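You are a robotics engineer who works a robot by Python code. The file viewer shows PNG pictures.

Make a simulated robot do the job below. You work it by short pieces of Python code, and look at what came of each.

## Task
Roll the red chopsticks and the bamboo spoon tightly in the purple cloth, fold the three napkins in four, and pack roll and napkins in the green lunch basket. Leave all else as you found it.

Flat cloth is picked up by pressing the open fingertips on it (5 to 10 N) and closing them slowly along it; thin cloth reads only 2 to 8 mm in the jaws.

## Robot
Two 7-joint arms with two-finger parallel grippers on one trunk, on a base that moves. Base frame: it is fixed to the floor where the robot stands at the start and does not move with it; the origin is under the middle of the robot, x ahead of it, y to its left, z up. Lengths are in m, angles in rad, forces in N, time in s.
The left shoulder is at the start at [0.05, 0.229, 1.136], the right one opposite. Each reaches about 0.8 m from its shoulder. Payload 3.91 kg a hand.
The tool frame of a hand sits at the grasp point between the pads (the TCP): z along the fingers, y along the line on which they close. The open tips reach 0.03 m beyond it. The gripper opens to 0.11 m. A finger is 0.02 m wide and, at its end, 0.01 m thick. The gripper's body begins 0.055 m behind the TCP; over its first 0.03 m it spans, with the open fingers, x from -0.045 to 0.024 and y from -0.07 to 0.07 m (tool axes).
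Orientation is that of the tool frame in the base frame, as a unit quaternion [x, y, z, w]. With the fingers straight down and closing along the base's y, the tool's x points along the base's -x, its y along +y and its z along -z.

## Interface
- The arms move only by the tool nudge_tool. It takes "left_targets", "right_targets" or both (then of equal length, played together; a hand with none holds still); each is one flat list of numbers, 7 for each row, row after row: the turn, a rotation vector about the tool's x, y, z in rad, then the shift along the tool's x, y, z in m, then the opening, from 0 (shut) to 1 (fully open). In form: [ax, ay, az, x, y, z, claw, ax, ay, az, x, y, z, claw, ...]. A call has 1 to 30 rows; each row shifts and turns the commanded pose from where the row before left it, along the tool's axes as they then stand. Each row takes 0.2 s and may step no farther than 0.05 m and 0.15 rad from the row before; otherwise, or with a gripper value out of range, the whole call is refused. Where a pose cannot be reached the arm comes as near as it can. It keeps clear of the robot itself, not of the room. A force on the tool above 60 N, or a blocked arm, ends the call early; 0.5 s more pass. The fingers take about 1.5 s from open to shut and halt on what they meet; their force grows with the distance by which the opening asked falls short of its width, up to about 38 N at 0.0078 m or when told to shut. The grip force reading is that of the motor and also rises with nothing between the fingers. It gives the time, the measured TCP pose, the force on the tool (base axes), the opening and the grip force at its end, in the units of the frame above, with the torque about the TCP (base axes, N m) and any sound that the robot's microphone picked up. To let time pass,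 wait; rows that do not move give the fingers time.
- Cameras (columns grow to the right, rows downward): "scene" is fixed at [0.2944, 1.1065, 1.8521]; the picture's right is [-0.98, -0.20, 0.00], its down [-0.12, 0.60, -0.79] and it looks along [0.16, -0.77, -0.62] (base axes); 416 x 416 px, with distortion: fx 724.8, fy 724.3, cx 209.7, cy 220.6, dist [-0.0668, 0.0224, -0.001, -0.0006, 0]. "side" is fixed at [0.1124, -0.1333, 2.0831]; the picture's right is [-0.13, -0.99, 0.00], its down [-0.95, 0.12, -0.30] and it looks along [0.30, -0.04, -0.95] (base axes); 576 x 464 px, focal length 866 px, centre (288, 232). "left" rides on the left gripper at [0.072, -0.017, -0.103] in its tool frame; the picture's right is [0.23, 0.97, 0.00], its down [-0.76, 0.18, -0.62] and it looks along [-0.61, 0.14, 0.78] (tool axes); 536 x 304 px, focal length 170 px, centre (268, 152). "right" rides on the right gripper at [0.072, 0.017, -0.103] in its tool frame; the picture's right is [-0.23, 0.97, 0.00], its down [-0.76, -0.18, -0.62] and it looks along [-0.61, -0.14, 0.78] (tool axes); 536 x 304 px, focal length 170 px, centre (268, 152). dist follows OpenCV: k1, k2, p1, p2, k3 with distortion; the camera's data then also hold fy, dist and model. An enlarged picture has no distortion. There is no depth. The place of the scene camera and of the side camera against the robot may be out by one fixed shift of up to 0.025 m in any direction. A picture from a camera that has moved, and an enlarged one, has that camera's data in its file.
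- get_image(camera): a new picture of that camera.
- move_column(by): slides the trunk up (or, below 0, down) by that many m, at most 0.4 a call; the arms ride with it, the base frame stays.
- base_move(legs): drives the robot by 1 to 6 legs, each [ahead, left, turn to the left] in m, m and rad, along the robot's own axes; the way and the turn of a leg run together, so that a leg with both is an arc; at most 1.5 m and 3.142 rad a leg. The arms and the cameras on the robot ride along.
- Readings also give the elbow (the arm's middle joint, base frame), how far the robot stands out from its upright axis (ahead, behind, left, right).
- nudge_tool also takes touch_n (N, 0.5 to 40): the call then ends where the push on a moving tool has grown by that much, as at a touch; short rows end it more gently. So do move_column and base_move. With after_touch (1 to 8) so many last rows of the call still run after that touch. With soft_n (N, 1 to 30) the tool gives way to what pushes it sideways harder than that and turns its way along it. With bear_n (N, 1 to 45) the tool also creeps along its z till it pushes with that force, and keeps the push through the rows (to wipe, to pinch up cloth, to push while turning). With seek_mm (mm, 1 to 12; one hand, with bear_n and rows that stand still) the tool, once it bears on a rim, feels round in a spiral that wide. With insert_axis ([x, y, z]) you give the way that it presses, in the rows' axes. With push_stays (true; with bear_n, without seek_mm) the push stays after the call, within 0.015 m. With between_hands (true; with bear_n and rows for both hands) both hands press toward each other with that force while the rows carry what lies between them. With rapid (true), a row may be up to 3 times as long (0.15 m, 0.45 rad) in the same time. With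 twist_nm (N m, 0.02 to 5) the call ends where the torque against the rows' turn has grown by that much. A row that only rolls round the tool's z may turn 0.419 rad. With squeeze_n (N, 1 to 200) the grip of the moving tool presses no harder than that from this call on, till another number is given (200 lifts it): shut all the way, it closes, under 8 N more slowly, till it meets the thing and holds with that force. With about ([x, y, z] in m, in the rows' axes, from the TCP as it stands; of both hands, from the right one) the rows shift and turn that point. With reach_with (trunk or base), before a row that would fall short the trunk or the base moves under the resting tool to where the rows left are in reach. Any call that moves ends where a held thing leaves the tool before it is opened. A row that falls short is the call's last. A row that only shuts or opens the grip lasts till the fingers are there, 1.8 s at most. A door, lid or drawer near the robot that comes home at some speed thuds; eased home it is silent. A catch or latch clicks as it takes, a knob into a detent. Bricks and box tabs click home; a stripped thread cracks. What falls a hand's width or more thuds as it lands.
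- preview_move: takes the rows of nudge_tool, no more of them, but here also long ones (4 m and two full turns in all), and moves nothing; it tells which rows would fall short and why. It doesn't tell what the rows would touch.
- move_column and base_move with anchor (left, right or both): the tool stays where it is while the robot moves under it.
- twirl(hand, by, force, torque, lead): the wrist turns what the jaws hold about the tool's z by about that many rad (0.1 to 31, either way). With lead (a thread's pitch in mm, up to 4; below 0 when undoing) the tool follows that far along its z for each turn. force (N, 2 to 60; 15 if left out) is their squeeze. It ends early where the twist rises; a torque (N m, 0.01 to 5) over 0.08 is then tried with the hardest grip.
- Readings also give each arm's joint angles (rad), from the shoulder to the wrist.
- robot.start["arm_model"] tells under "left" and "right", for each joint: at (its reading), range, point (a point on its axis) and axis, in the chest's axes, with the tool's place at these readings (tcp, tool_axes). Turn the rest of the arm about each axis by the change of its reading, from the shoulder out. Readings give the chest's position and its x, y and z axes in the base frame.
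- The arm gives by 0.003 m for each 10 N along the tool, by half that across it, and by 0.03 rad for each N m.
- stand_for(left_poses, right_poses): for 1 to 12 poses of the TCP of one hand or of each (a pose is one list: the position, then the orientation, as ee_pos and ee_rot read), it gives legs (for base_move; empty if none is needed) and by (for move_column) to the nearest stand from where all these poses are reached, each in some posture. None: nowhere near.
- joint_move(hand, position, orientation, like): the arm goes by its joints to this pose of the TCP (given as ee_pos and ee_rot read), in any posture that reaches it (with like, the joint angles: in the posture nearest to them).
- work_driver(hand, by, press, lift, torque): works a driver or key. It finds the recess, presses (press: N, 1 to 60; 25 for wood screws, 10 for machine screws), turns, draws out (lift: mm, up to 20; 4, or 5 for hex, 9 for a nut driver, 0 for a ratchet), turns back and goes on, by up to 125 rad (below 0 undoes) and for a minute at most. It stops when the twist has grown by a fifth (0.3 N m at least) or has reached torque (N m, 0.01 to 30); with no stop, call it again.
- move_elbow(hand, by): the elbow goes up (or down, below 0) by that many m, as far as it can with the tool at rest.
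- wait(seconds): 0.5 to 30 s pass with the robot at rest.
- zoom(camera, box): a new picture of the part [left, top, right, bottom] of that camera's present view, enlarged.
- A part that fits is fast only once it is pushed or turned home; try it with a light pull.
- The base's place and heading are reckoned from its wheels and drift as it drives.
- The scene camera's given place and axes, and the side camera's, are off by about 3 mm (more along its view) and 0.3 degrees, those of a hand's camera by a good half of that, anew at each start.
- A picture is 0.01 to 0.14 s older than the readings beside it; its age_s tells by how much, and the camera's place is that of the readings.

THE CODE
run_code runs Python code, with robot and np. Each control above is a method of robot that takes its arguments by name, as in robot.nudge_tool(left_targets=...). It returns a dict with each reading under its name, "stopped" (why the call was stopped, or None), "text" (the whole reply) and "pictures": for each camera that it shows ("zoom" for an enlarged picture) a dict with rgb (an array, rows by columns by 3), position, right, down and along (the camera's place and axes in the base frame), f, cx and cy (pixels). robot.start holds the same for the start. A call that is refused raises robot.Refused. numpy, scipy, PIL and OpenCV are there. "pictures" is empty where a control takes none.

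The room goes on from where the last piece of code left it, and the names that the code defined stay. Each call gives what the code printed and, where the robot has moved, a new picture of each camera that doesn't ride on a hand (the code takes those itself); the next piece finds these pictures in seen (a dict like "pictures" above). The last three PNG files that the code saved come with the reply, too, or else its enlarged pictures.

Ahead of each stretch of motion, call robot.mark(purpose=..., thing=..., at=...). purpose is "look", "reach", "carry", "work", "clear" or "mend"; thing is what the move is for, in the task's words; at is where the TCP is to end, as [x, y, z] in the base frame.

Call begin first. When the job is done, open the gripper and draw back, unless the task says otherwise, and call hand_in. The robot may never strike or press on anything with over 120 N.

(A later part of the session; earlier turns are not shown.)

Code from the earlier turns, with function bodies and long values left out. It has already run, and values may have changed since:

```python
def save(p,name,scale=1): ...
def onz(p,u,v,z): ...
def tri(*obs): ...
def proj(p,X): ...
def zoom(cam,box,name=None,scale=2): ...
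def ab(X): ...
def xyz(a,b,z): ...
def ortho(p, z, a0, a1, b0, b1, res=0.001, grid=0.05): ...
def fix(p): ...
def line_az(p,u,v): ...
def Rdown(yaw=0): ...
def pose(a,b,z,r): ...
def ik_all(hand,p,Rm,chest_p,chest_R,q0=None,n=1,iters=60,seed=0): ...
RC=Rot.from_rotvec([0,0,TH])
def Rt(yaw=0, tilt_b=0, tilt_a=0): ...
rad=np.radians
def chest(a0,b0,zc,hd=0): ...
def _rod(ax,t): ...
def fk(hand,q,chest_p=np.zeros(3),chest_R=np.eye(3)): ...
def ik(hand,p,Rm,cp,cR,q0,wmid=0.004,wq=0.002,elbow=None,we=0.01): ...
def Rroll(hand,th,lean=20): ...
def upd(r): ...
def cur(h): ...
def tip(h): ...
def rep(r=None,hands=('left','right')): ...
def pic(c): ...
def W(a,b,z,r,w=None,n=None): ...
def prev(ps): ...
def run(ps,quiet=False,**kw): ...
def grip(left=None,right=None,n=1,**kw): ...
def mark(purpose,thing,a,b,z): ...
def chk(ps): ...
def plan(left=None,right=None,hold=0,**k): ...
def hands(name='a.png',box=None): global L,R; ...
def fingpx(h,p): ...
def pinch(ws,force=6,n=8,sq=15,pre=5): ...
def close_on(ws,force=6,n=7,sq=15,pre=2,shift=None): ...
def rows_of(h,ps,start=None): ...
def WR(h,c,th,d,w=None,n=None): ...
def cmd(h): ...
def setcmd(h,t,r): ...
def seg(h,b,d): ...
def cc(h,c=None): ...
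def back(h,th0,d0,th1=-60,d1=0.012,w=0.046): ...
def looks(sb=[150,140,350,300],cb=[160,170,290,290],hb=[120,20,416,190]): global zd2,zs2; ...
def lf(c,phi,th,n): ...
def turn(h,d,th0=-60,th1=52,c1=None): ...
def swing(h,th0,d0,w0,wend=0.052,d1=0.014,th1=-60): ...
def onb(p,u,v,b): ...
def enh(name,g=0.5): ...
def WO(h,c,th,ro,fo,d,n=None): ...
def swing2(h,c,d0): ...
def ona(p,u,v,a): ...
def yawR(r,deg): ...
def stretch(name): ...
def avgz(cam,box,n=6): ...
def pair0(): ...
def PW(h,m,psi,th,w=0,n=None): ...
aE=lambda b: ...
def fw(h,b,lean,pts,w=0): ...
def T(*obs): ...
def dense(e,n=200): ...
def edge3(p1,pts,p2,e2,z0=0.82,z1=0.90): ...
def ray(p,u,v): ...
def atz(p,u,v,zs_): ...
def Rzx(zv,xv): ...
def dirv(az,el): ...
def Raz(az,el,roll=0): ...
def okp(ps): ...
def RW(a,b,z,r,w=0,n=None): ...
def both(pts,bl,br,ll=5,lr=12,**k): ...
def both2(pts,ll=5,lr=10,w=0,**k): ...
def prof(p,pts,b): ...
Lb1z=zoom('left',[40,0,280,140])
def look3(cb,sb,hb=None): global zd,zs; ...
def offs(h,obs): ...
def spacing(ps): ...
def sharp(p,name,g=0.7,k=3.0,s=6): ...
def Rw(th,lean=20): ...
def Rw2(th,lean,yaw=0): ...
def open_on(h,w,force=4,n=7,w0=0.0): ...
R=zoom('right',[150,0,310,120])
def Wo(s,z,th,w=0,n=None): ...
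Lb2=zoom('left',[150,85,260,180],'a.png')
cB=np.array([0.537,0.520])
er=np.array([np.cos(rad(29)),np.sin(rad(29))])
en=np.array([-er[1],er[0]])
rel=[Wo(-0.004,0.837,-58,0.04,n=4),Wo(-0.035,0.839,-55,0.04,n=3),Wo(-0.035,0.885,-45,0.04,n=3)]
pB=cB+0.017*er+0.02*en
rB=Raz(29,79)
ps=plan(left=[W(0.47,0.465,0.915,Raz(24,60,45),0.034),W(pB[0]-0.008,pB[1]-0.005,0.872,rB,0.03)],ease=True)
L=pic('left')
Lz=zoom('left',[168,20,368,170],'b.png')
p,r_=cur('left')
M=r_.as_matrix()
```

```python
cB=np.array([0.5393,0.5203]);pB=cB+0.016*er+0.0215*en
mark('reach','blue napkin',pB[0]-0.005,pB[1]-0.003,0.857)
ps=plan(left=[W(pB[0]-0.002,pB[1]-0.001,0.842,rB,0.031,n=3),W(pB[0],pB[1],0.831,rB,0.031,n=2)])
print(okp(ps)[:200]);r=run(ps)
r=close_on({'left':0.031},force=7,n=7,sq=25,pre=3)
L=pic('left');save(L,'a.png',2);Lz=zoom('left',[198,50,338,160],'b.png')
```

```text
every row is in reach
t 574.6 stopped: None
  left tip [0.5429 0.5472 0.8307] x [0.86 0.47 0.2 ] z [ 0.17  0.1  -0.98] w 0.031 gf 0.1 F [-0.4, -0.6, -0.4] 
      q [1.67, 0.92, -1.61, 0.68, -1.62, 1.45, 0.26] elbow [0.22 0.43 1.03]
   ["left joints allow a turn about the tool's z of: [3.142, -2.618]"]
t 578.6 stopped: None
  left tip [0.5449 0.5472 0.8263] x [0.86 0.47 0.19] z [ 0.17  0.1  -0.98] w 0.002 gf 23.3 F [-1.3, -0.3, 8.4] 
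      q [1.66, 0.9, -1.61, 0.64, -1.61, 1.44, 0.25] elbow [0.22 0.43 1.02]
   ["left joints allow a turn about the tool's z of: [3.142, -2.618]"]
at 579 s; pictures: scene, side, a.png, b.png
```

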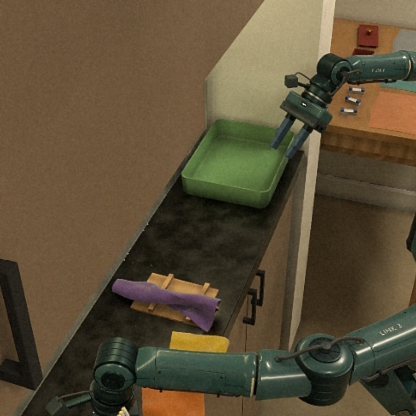

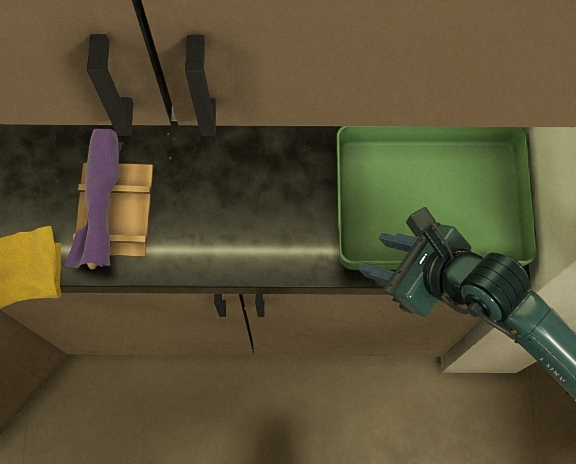

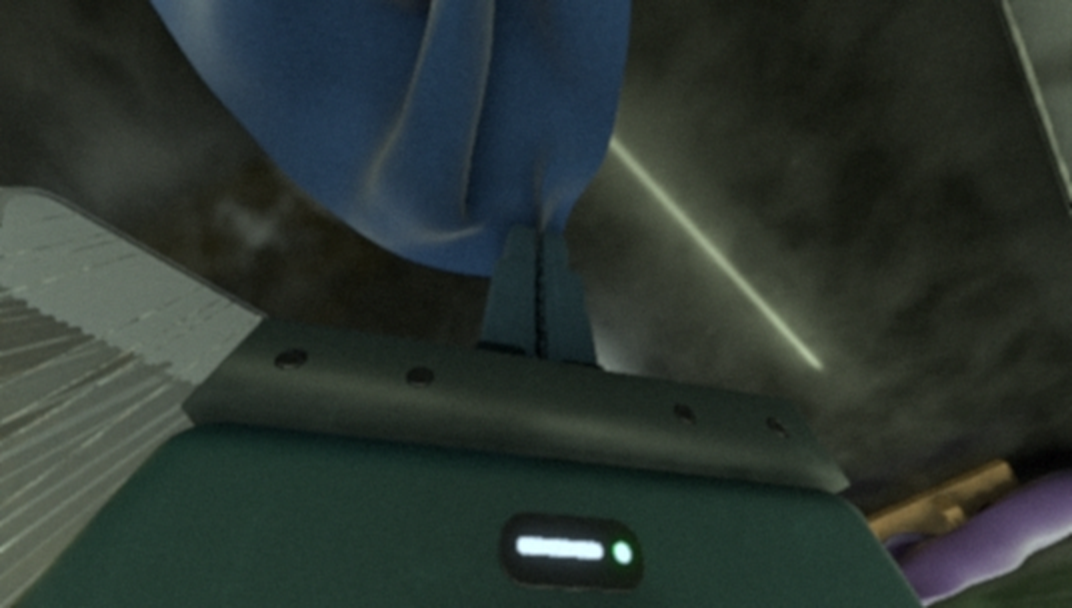

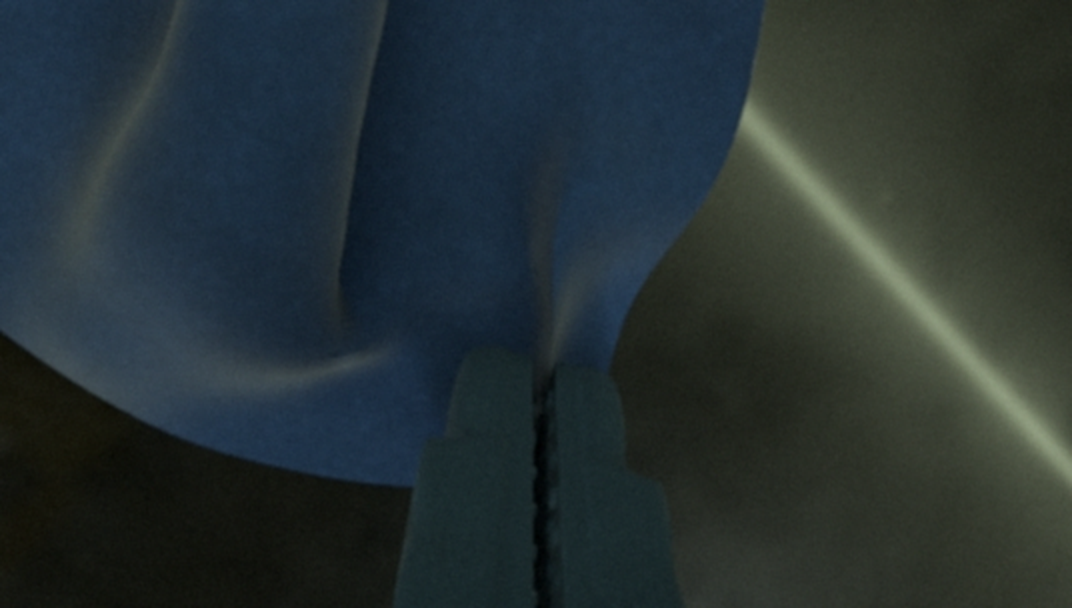

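```python
am=robot.start['arm_model']['left']
print([k for k in am] if isinstance(am,dict) else am)
tcp=np.array(am['tcp']);ax=np.array(am['tool_axes'])
js=am['joints'] if 'joints' in am else None
print(js[4:] if js else am)
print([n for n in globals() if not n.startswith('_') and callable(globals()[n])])
```

```text
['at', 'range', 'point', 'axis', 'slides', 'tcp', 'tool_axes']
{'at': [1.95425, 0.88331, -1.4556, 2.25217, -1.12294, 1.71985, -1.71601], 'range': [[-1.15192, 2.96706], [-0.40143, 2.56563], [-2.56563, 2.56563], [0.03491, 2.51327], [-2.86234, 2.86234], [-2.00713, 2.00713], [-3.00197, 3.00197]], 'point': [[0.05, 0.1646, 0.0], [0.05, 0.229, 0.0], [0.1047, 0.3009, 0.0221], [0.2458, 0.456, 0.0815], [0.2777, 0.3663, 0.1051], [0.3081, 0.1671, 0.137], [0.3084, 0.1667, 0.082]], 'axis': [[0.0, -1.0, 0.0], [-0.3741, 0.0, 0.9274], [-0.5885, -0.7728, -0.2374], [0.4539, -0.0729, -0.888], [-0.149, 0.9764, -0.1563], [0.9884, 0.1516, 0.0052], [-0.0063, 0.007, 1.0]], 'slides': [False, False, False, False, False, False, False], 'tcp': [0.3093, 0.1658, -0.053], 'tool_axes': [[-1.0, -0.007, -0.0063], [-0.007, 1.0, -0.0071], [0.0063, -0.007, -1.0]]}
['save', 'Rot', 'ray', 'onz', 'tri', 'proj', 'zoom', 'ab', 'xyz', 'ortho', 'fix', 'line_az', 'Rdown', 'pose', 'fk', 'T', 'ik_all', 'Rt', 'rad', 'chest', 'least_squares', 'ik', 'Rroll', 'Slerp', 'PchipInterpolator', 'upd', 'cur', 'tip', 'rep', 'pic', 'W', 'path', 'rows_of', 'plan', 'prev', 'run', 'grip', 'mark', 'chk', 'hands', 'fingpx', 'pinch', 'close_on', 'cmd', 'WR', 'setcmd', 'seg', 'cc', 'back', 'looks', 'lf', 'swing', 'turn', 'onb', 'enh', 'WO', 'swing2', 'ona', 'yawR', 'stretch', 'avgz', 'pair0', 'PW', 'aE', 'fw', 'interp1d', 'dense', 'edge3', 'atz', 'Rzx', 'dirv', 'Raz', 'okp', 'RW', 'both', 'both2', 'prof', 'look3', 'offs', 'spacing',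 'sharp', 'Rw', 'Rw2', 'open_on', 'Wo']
at 579 s; pictures: none, as the robot has not moved
```

```python
mark('carry','blue napkin',0.55,0.02,1.14)
wl=[W(0.552,0.552,0.875,Raz(29,72),0),W(0.575,0.56,0.97,Raz(26,56),0),W(0.585,0.545,1.06,Raz(22,45),0),W(0.59,0.51,1.13,Raz(16,40),0)]
ps=plan(left=wl,dl=0.022)
print(len(ps['left']),okp(ps)[:300]);r=run(ps)
L=pic('left');save(L,'a.png',2)
```

```text
17 every row is in reach
t 582.5 stopped: None
  left tip [0.5897 0.5111 1.1281] x [0.62 0.18 0.77] z [ 0.74  0.21 -0.64] w 0.002 gf 23.8 F [-0.6, -2.7, -2.6] 
      q [2.09, 0.99, -1.49, 1.0, -1.83, 1.32, 0.24] elbow [0.18 0.45 1.1 ]
   ["left joints allow a turn about the tool's z of: [3.142, -2.793]"]
at 583 s; pictures: scene, side, a.png
```

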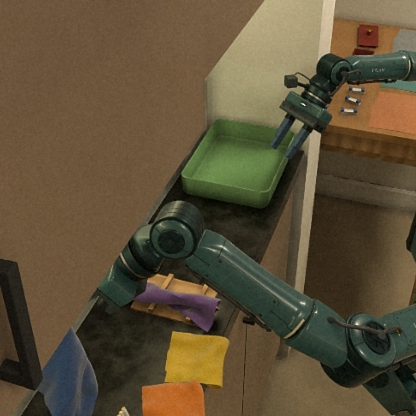

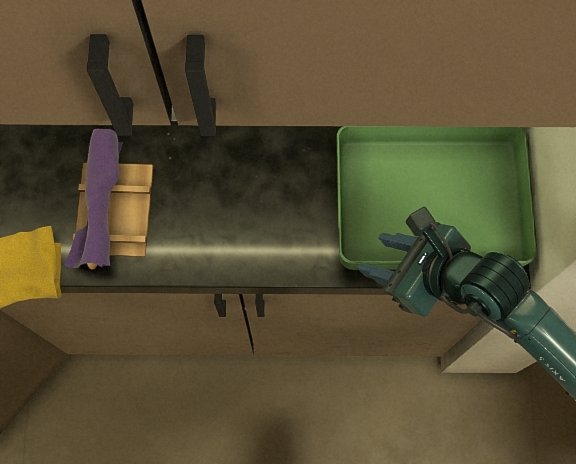

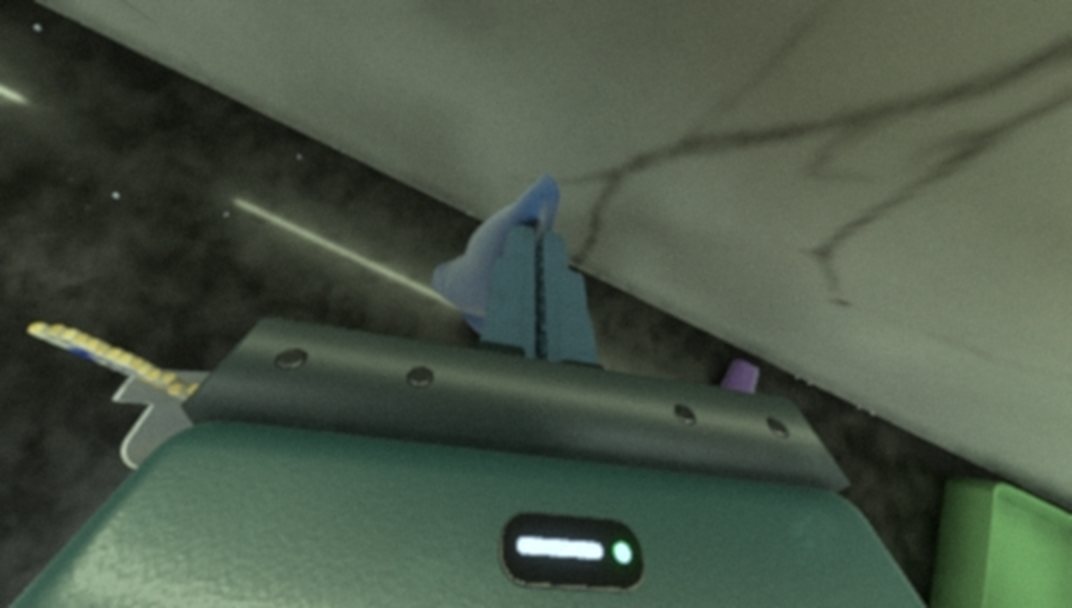

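```python
wl=[W(0.59,0.38,1.135,Raz(8,40,15),0),W(0.58,0.25,1.16,Raz(-3,43,42),0),W(0.565,0.12,1.16,Raz(-14,50,72),0),W(0.55,0.02,1.11,Raz(-22,60,98),0)]
ps=plan(left=wl,dl=0.025,ease=True,hold=2)
print(len(ps['left']),okp(ps)[:300]);r=run(ps)
look3([110,70,330,290],[130,100,350,320],None)
```

```text
25 every row is in reach
t 590.5 stopped: None
  left tip [0.5513 0.0198 1.1092] x [-0.48 -0.87 -0.07] z [ 0.46 -0.18 -0.87] w 0.002 gf 22.7 F [-0.7, -0.8, -1.5] 
      q [2.1, 0.28, -1.44, 1.11, -1.47, 1.57, -1.21] elbow [0.28 0.27 1.16]
   ["left joints allow a turn about the tool's z of: [1.745, -4.189]"]
at 592 s; pictures: scene, side, a.png, c.png, b.png
```

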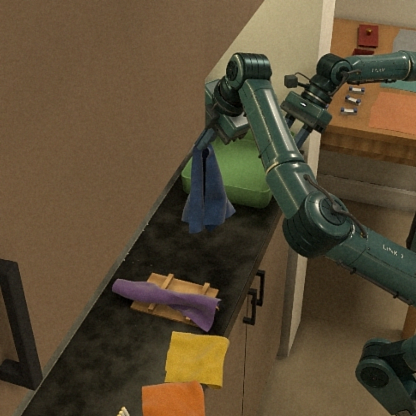

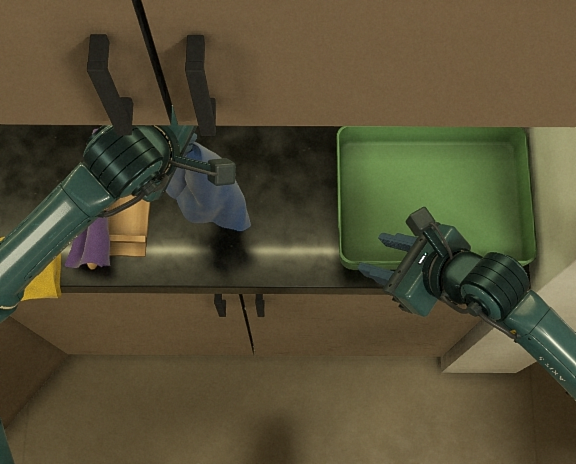

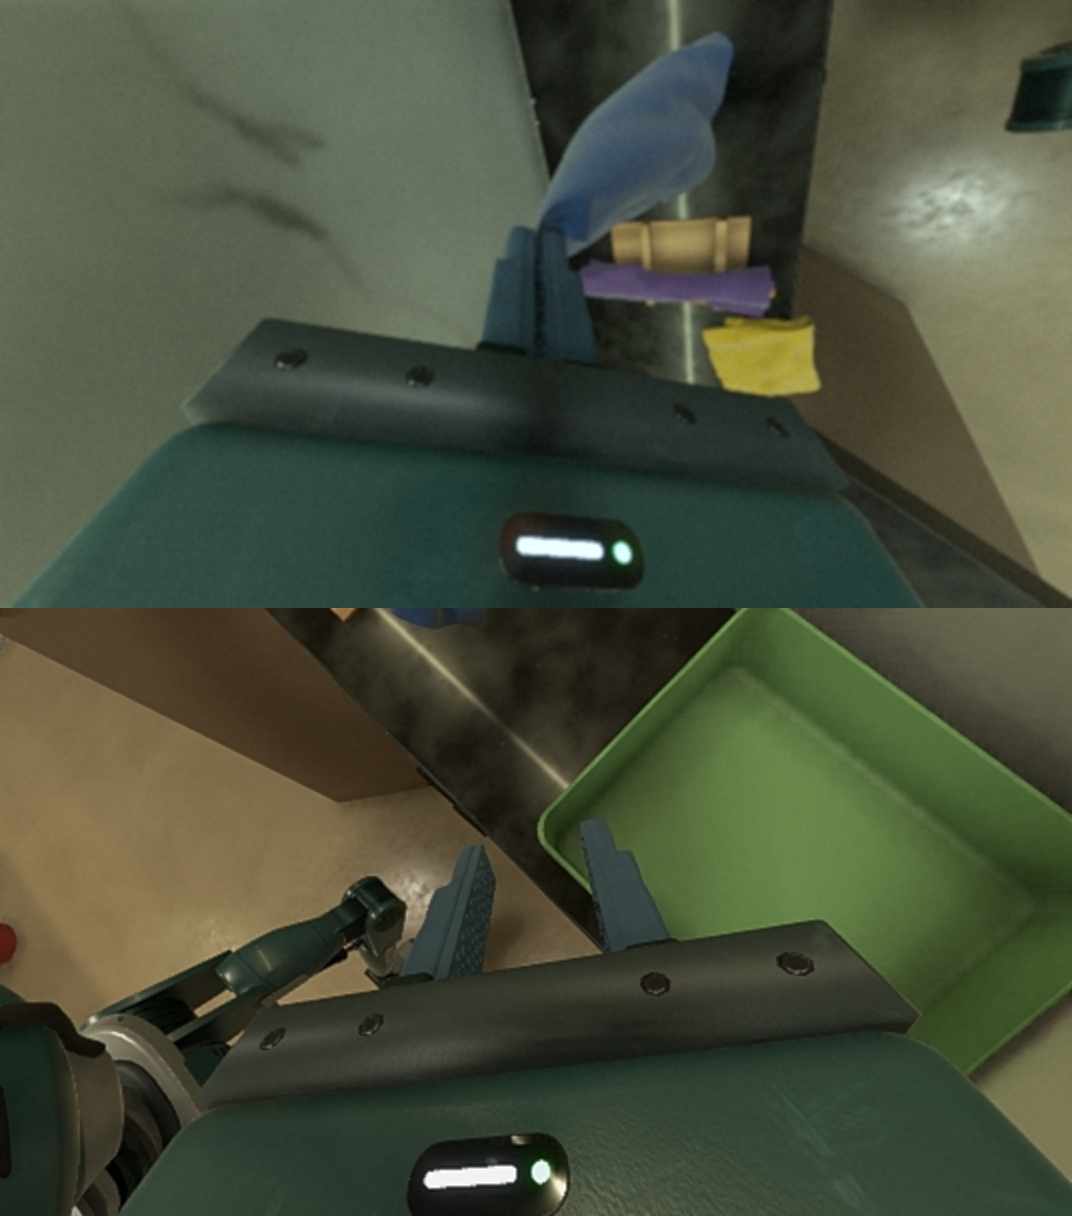

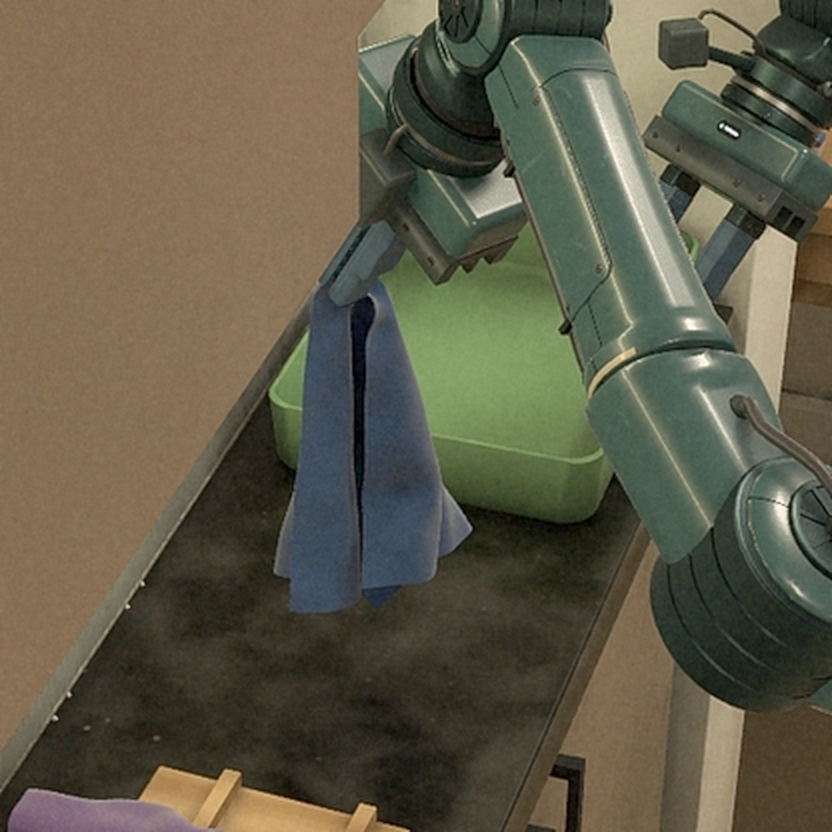

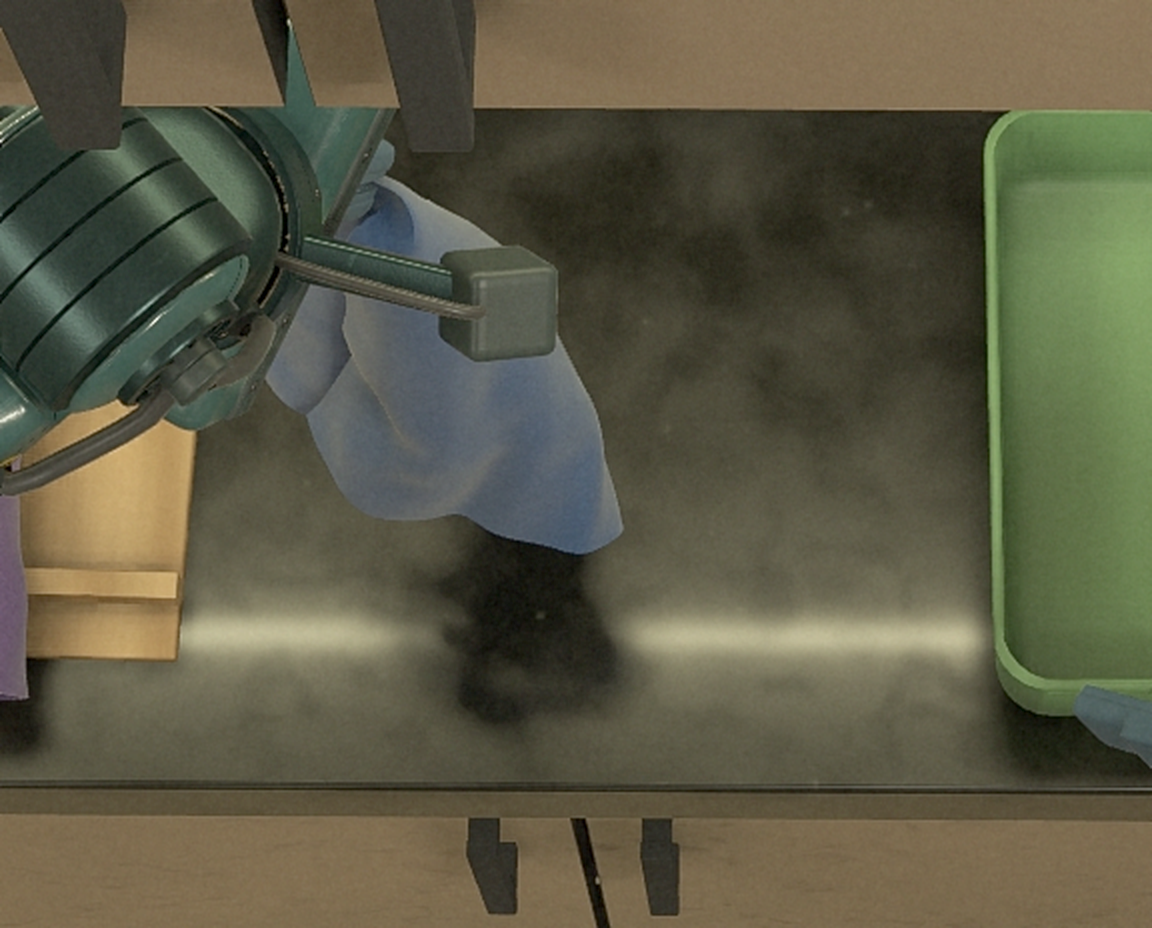

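```python
zs=fix(zoom('scene',[160,135,260,235],'c.png'));enh('c.png',0.6)
Lz=zoom('left',[240,5,420,135],'a.png')
Rz=zoom('right',[170,0,270,50],'b.png')
```

```text
at 594 s; pictures: c.png, a.png, b.png
```

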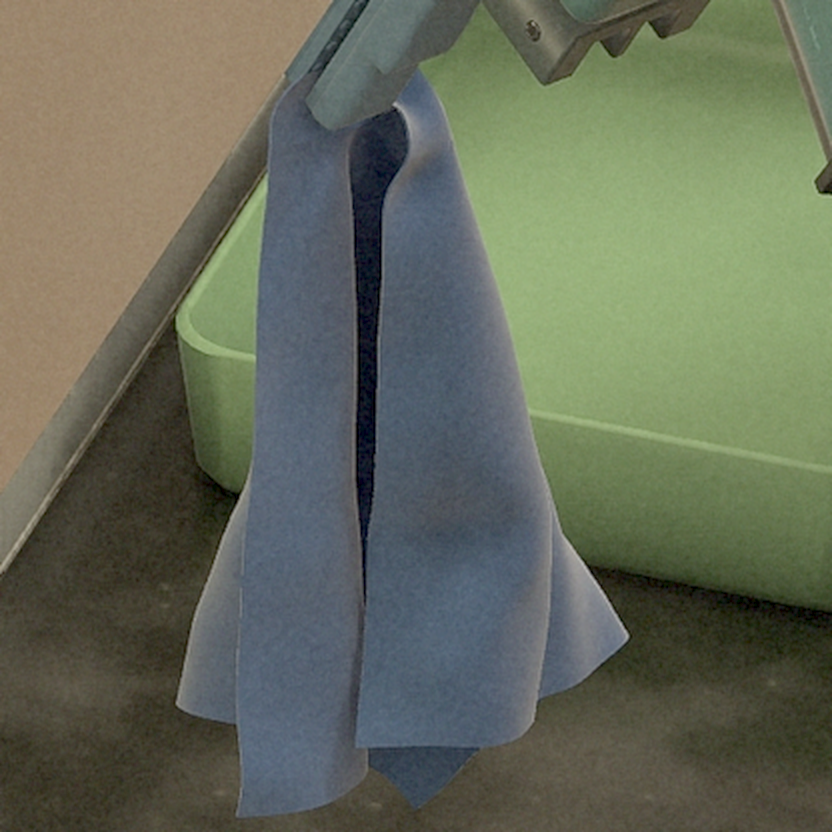

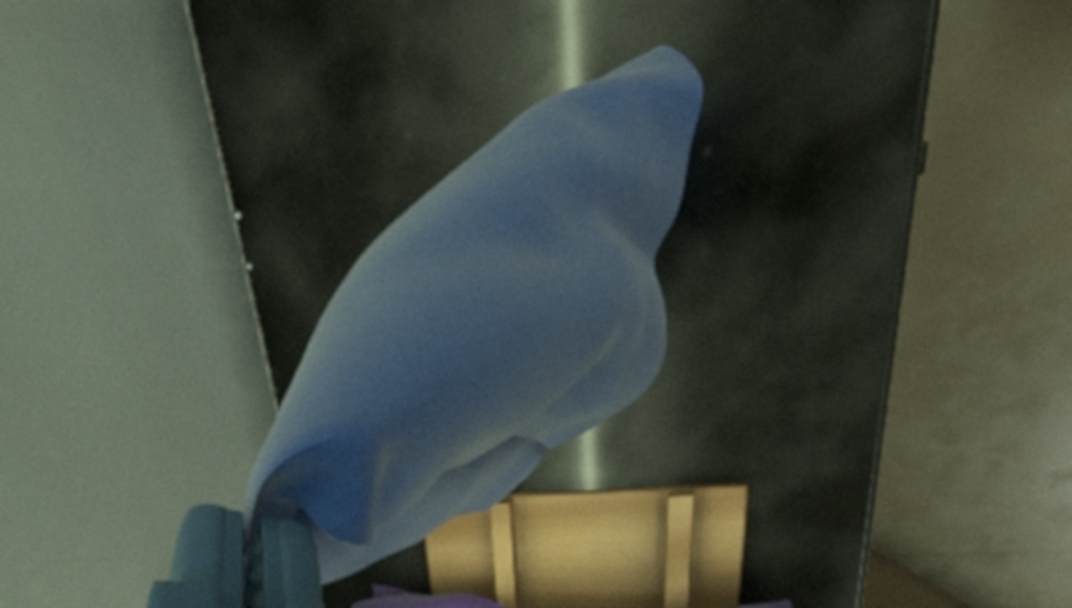

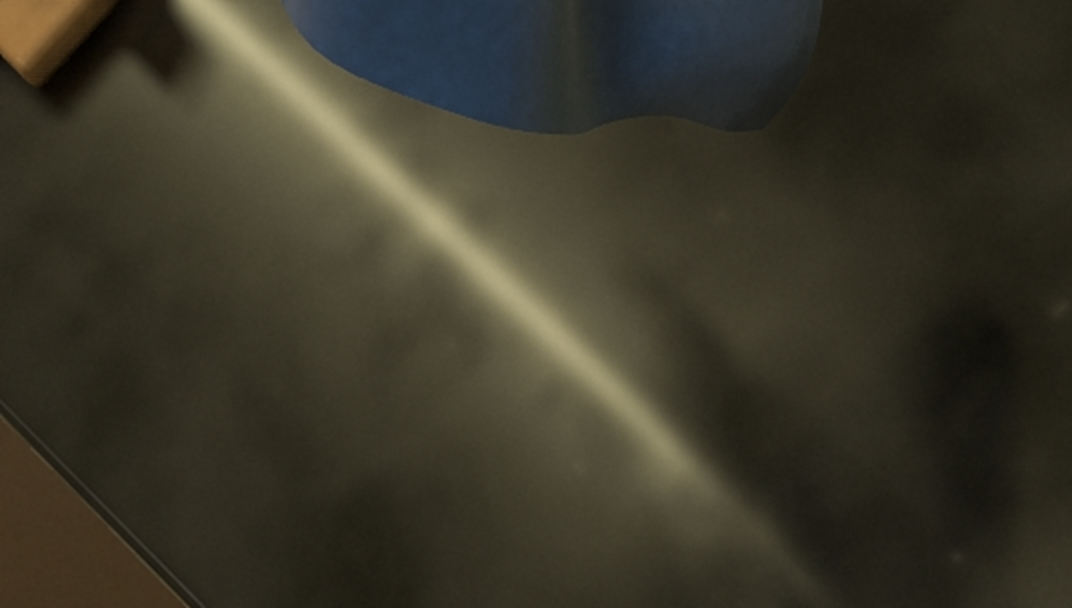

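```python
mark('reach','blue napkin',0.44,-0.09,0.95)
rl=Rt(rad(195),rad(-15),rad(25))
print((RC.inv()*rl).as_matrix().round(2))
ps=plan(left=[W(0.54,0.025,1.115,Rt(rad(130),rad(-18),rad(20)),0),W(0.535,0.03,1.115,rl,0)],right=[RW(0.43,-0.18,0.965,Raz(48,35),0.035),RW(0.415,-0.11,0.955,Raz(42,21),0.03)],ease=True,hold=3)
print(len(ps['left']),okp(ps)[:400])
```

```text
[[ 0.93  0.25  0.26]
 [ 0.34 -0.85 -0.41]
 [ 0.12  0.47 -0.88]]
24 every row is in reach
at 594 s; pictures: scene, side
```

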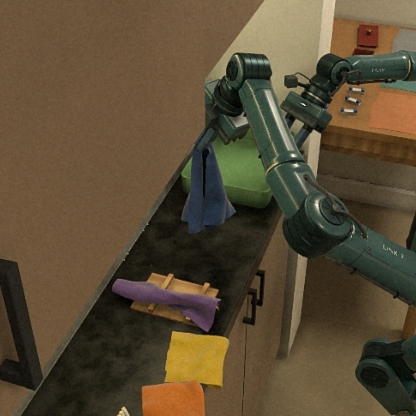

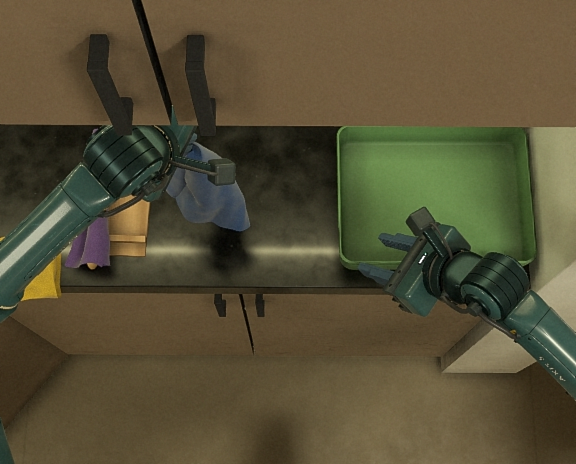

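```python
r=run(ps)
look3([160,125,270,235],[150,110,330,290],None)
```

```text
t 598.4 stopped: None
  left tip [0.5352 0.0305 1.1151] x [0.93 0.34 0.12] z [ 0.26 -0.41 -0.88] w 0.002 gf 23.6 F [-0.9, -0.7, -0.9] 
      q [2.09, 0.34, -1.44, 0.99, -1.17, 1.59, 1.11] elbow [0.28 0.28 1.16]
  right tip [ 0.4176 -0.1101  0.9467] x [0.26 0.24 0.93] z [ 0.69  0.63 -0.36] w 0.0308 gf 0.0 F [0.4, 0.7, -0.5] 
      q [1.81, 1.14, -1.74, 2.44, -2.48, 0.63, 1.13] elbow [ 0.17 -0.53  1.04]
   ["left joints allow a turn about the tool's z of: [4.014, -1.92]", "right joints allow a turn about the tool's z of: [3.316, -4.712]"]
at 600 s; pictures: scene, side, a.png, c.png, b.png
```

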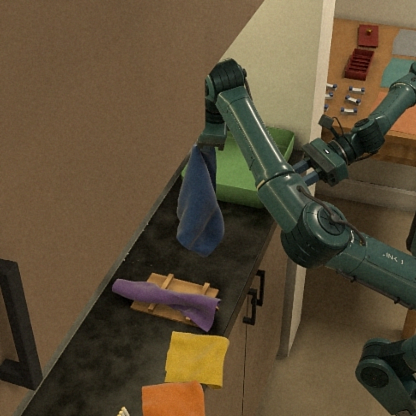

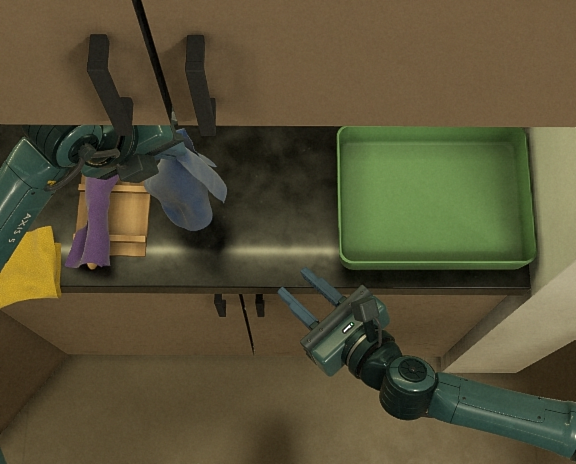

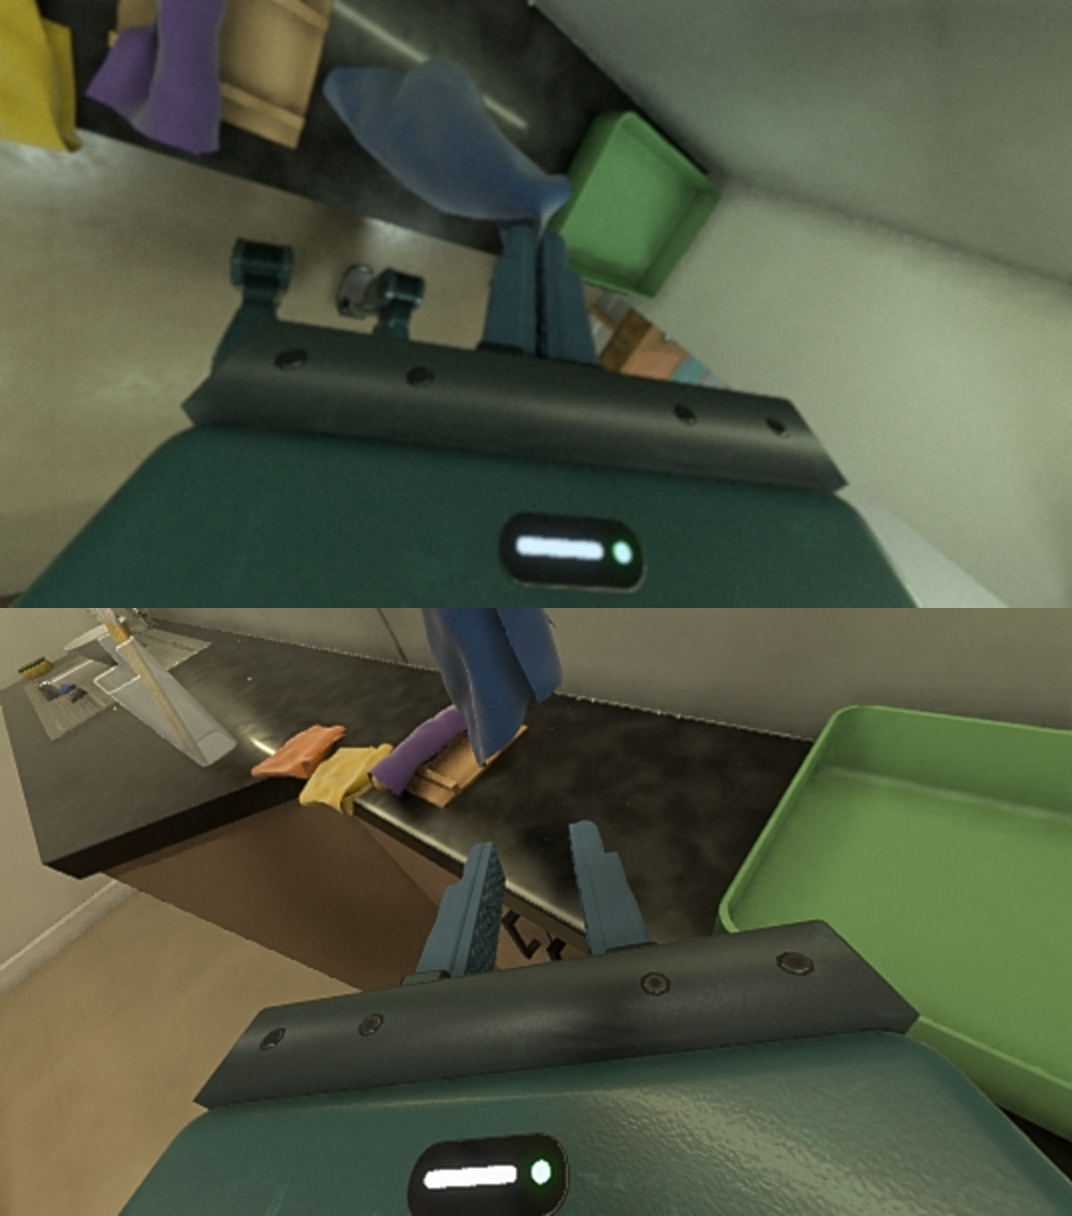

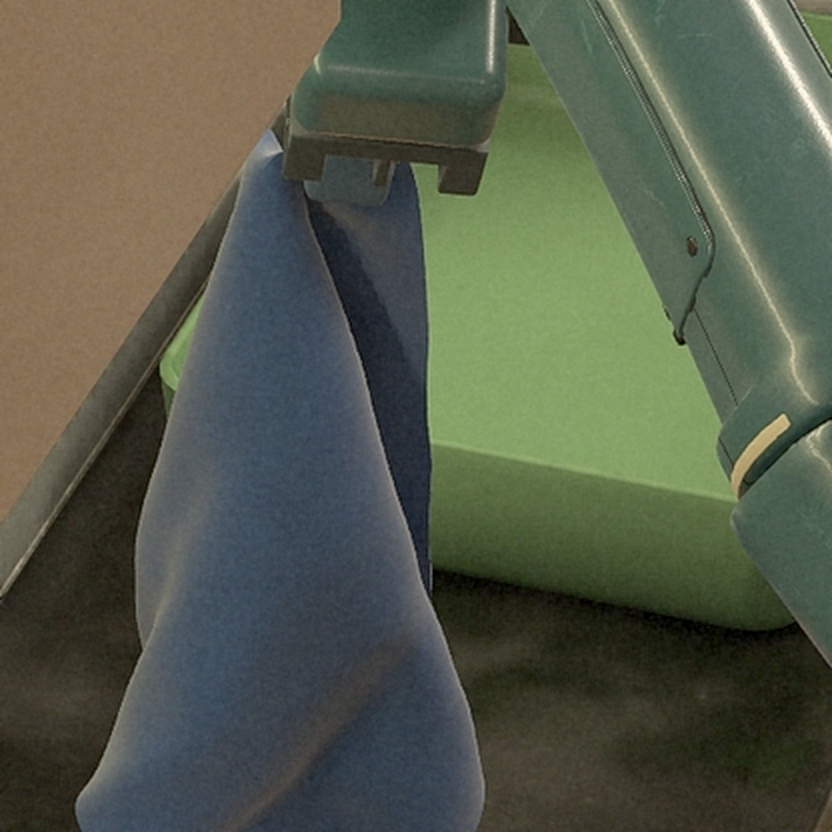

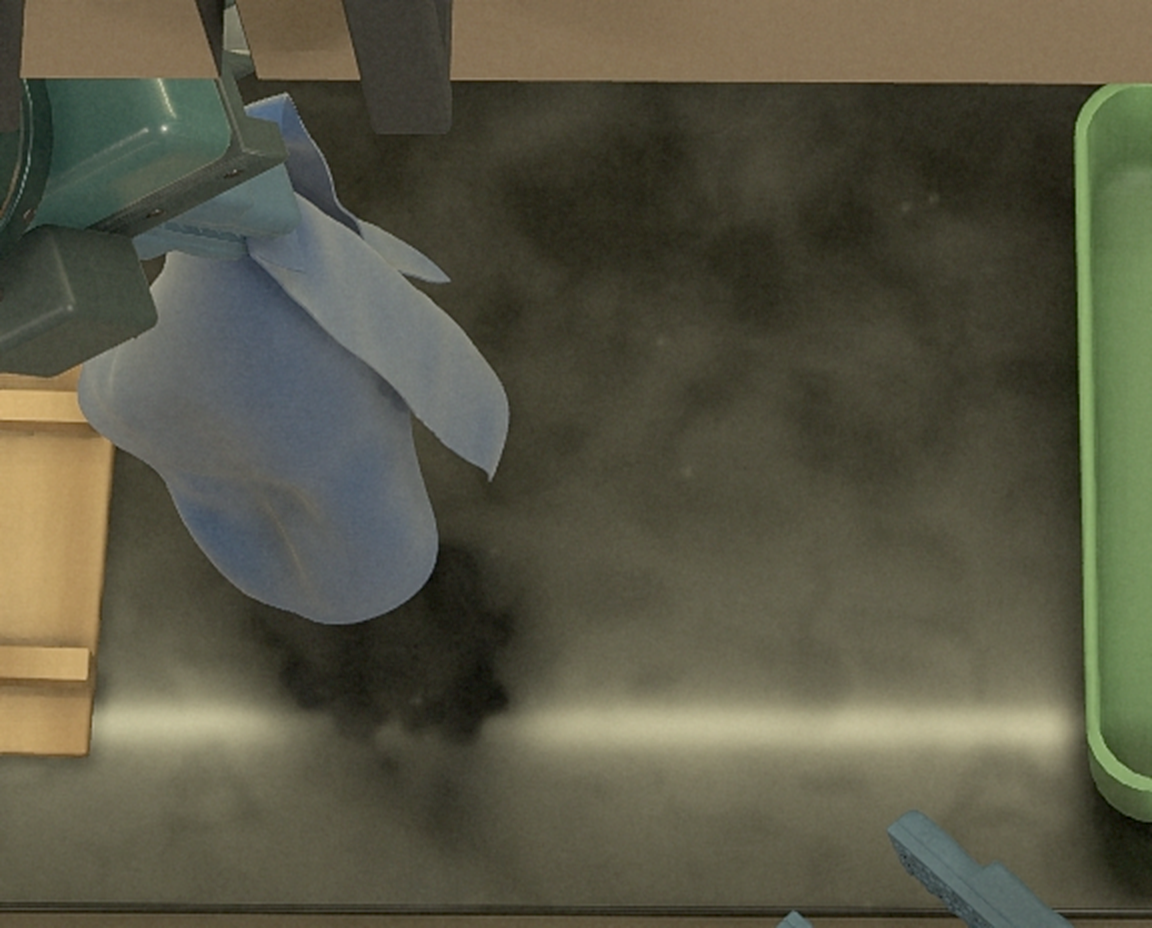

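```python
Rz=zoom('right',[190,0,330,80],'a.png');enh('a.png',0.7)
zd=fix(zoom('side',[160,120,260,220],'b.png'));enh('b.png',0.75)
zs=fix(zoom('scene',[165,160,265,260],'c.png'));enh('c.png',0.6)
```

```text
at 603 s; pictures: a.png, b.png, c.png
```

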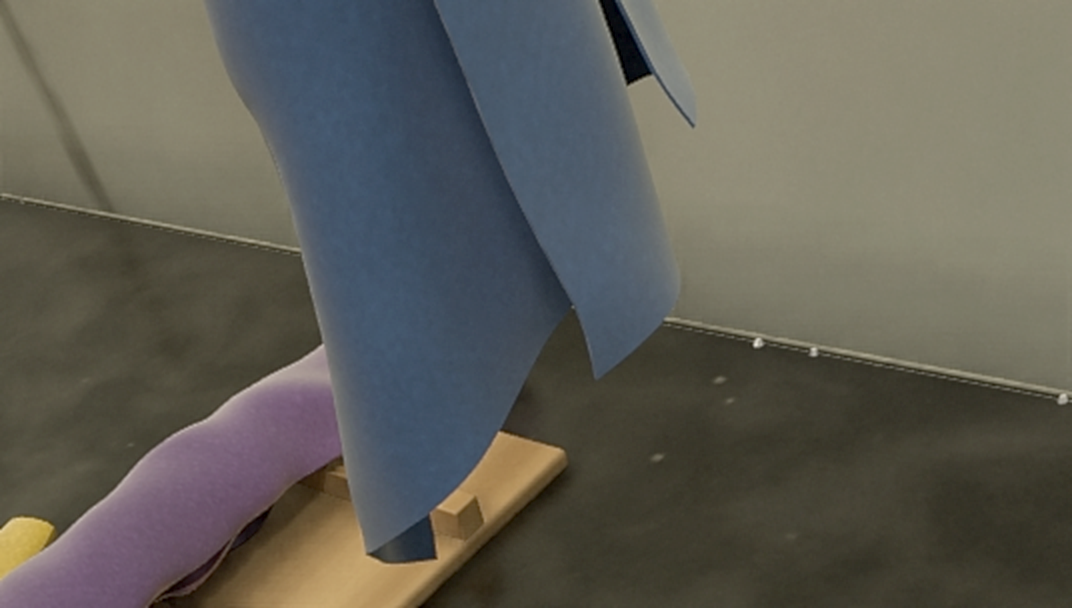

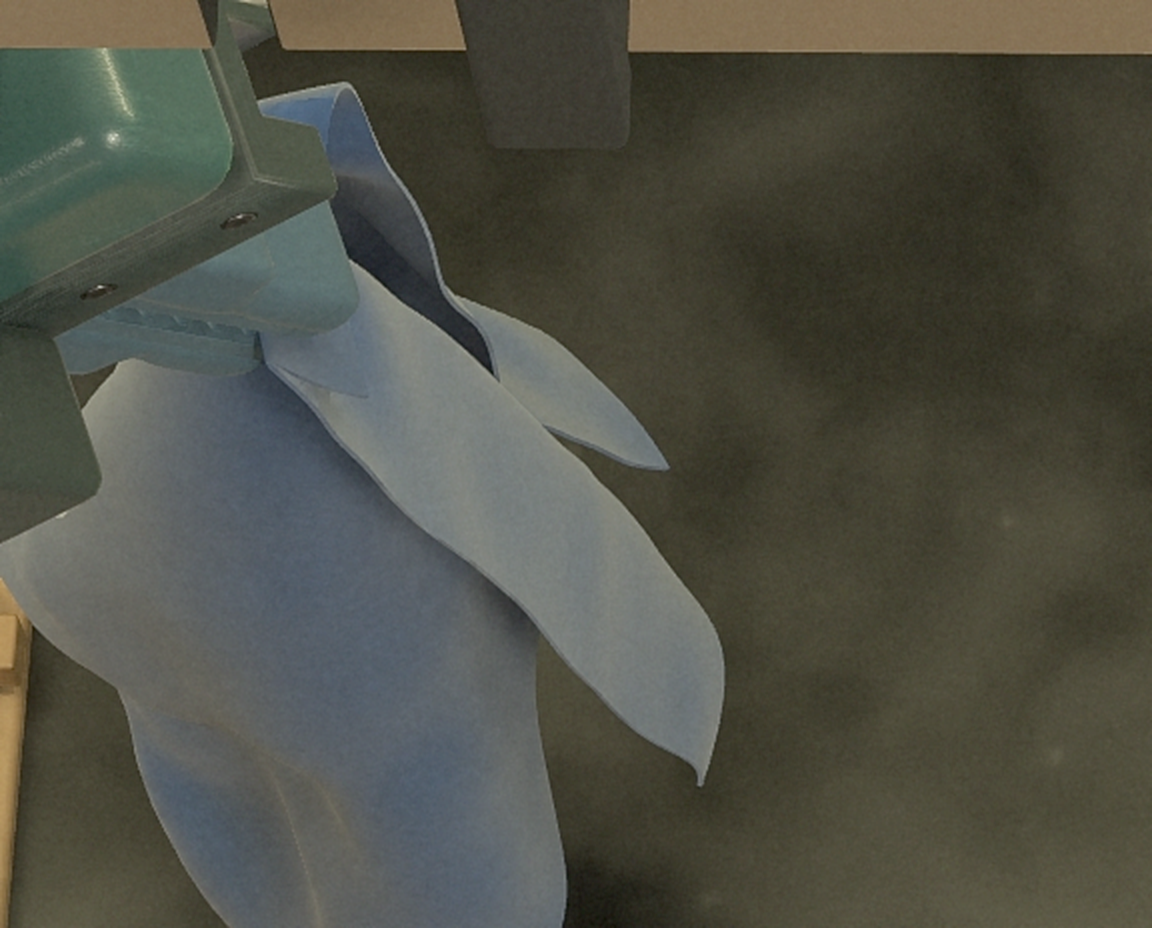

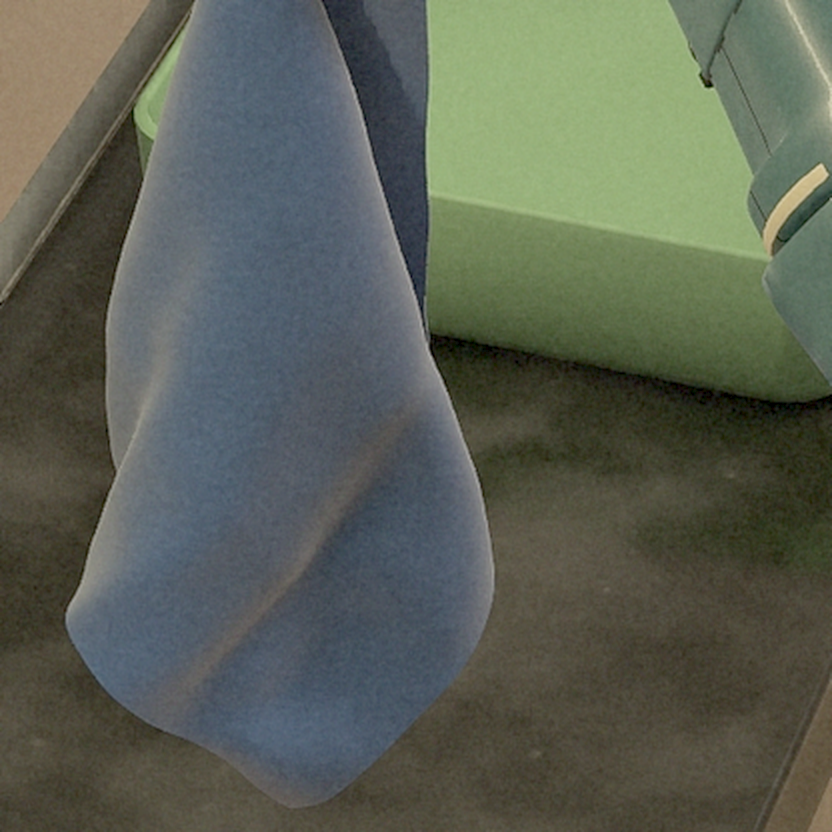

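```python
for nm,o1,o2 in [('D',(597,379),(701,786)),('B',(694,127),(668,468)),('Dfold',(679,295),(718,635)),('Bbot',(628,85),(500,320))]:
    print(nm,T((Rz,*o1),(zd,*o2)),tri((Rz,o1[0]/2,o1[1]/2),(zd,o2[0]/2,o2[1]/2))[1])
print('finger',T((R,487,843-608),(fix(zoom('side',[150,110,330,290])),793,912)))
```

```text
D [ 0.5327 -0.0132  0.928 ] [0.0024, 0.0024]
B [ 0.5764 -0.0088  0.949 ] [0.0022, 0.0022]
Dfold [ 0.5563 -0.0157  0.9308] [0.0026, 0.0026]
Bbot [0.5991 0.0204 0.9458] [0.0015, 0.0015]
finger [ 0.404  -0.0959  0.9606]
at 603 s; pictures: 1044_zoom.png
```

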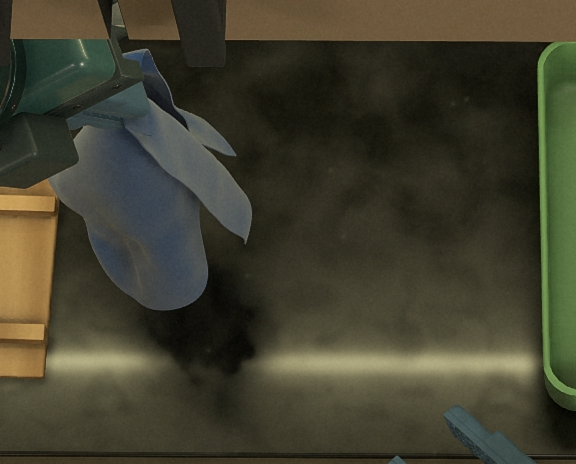

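```python
E=edge3(Rz,[(660,75),(640,38),(620,3)],zd,[(668,468),(610,452),(545,428),(497,378),(487,335),(452,295)],0.94,1.05)
Bc=np.array([0.5764,-0.0088,0.949])
azB=57;elB=18
d=np.array([np.cos(rad(azB))*np.cos(rad(elB)),np.sin(rad(azB))*np.cos(rad(elB)),-np.sin(rad(elB))]);rgt=np.array([np.sin(rad(azB)),-np.cos(rad(azB)),0])
G=Bc+0.016*np.array([0.6,0.8,0])+[0,0,0.008]
Pp=G-0.045*d+0.004*rgt
print(G,Pp)
mark('reach','blue napkin',*(G-0.03*d))
ps=plan(right=[RW(0.49,-0.095,0.966,Raz(50,20),0.028),RW(*Pp,Raz(azB,elB),0.024)],ease=True)
print(len(ps['right']),okp(ps)[:400])
```

```text
(660, 75) [ 0.572 -0.009  0.96 ] 5.7
(640, 38) [ 0.5681 -0.009   0.967 ] 1.6
(620, 3) [ 0.5663 -0.0073  0.9725] 0.9
[0.586 0.004 0.957] [ 0.56604547 -0.0340716   0.97090576]
8 every row is in reach
at 603 s; pictures: scene, side
```

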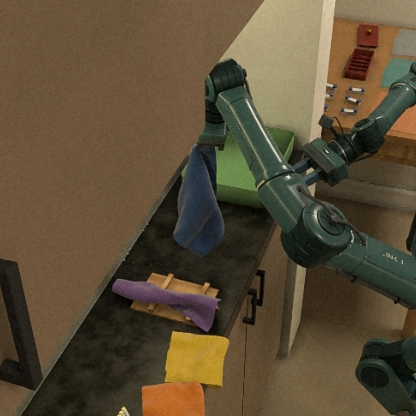

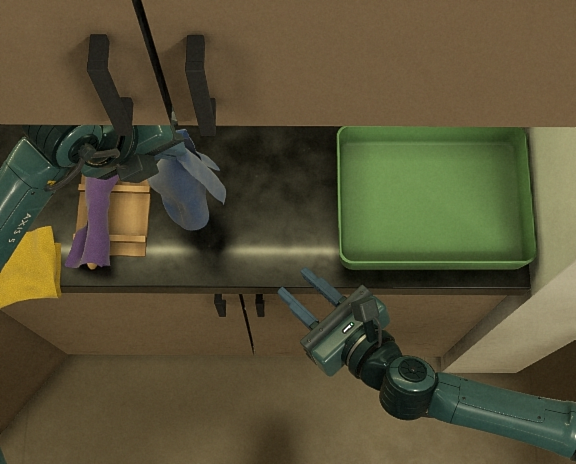

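```python
rBg=Raz(azB,elB,-14)
Pp=G-0.048*d+0.001*rgt
ps=plan(right=[RW(0.495,-0.098,0.968,Raz(50,20,-6),0.028),RW(*Pp,rBg,0.022)],ease=True,N=12)
print(len(ps['right']),okp(ps)[:400]);r=run(ps)
Rz=zoom('right',[200,40,340,150],'a.png');enh('a.png',0.7)
zd=fix(zoom('side',[170,130,280,230],'b.png'));enh('b.png',0.75)
```

```text
12 every row is in reach
t 605.7 stopped: None
  right tip [ 0.5649 -0.0349  0.9645] x [-0.04  0.38  0.92] z [ 0.51  0.8  -0.31] w 0.0218 gf 0.0 F [0.1, 0.2, 0.0] 
      q [2.18, 0.53, -2.35, 1.69, -1.95, -0.2, 0.59] elbow [ 0.25 -0.4   1.15]
   ["right joints allow a turn about the tool's z of: [2.618, -4.363]"]
at 606 s; pictures: scene, side, a.png, b.png
```

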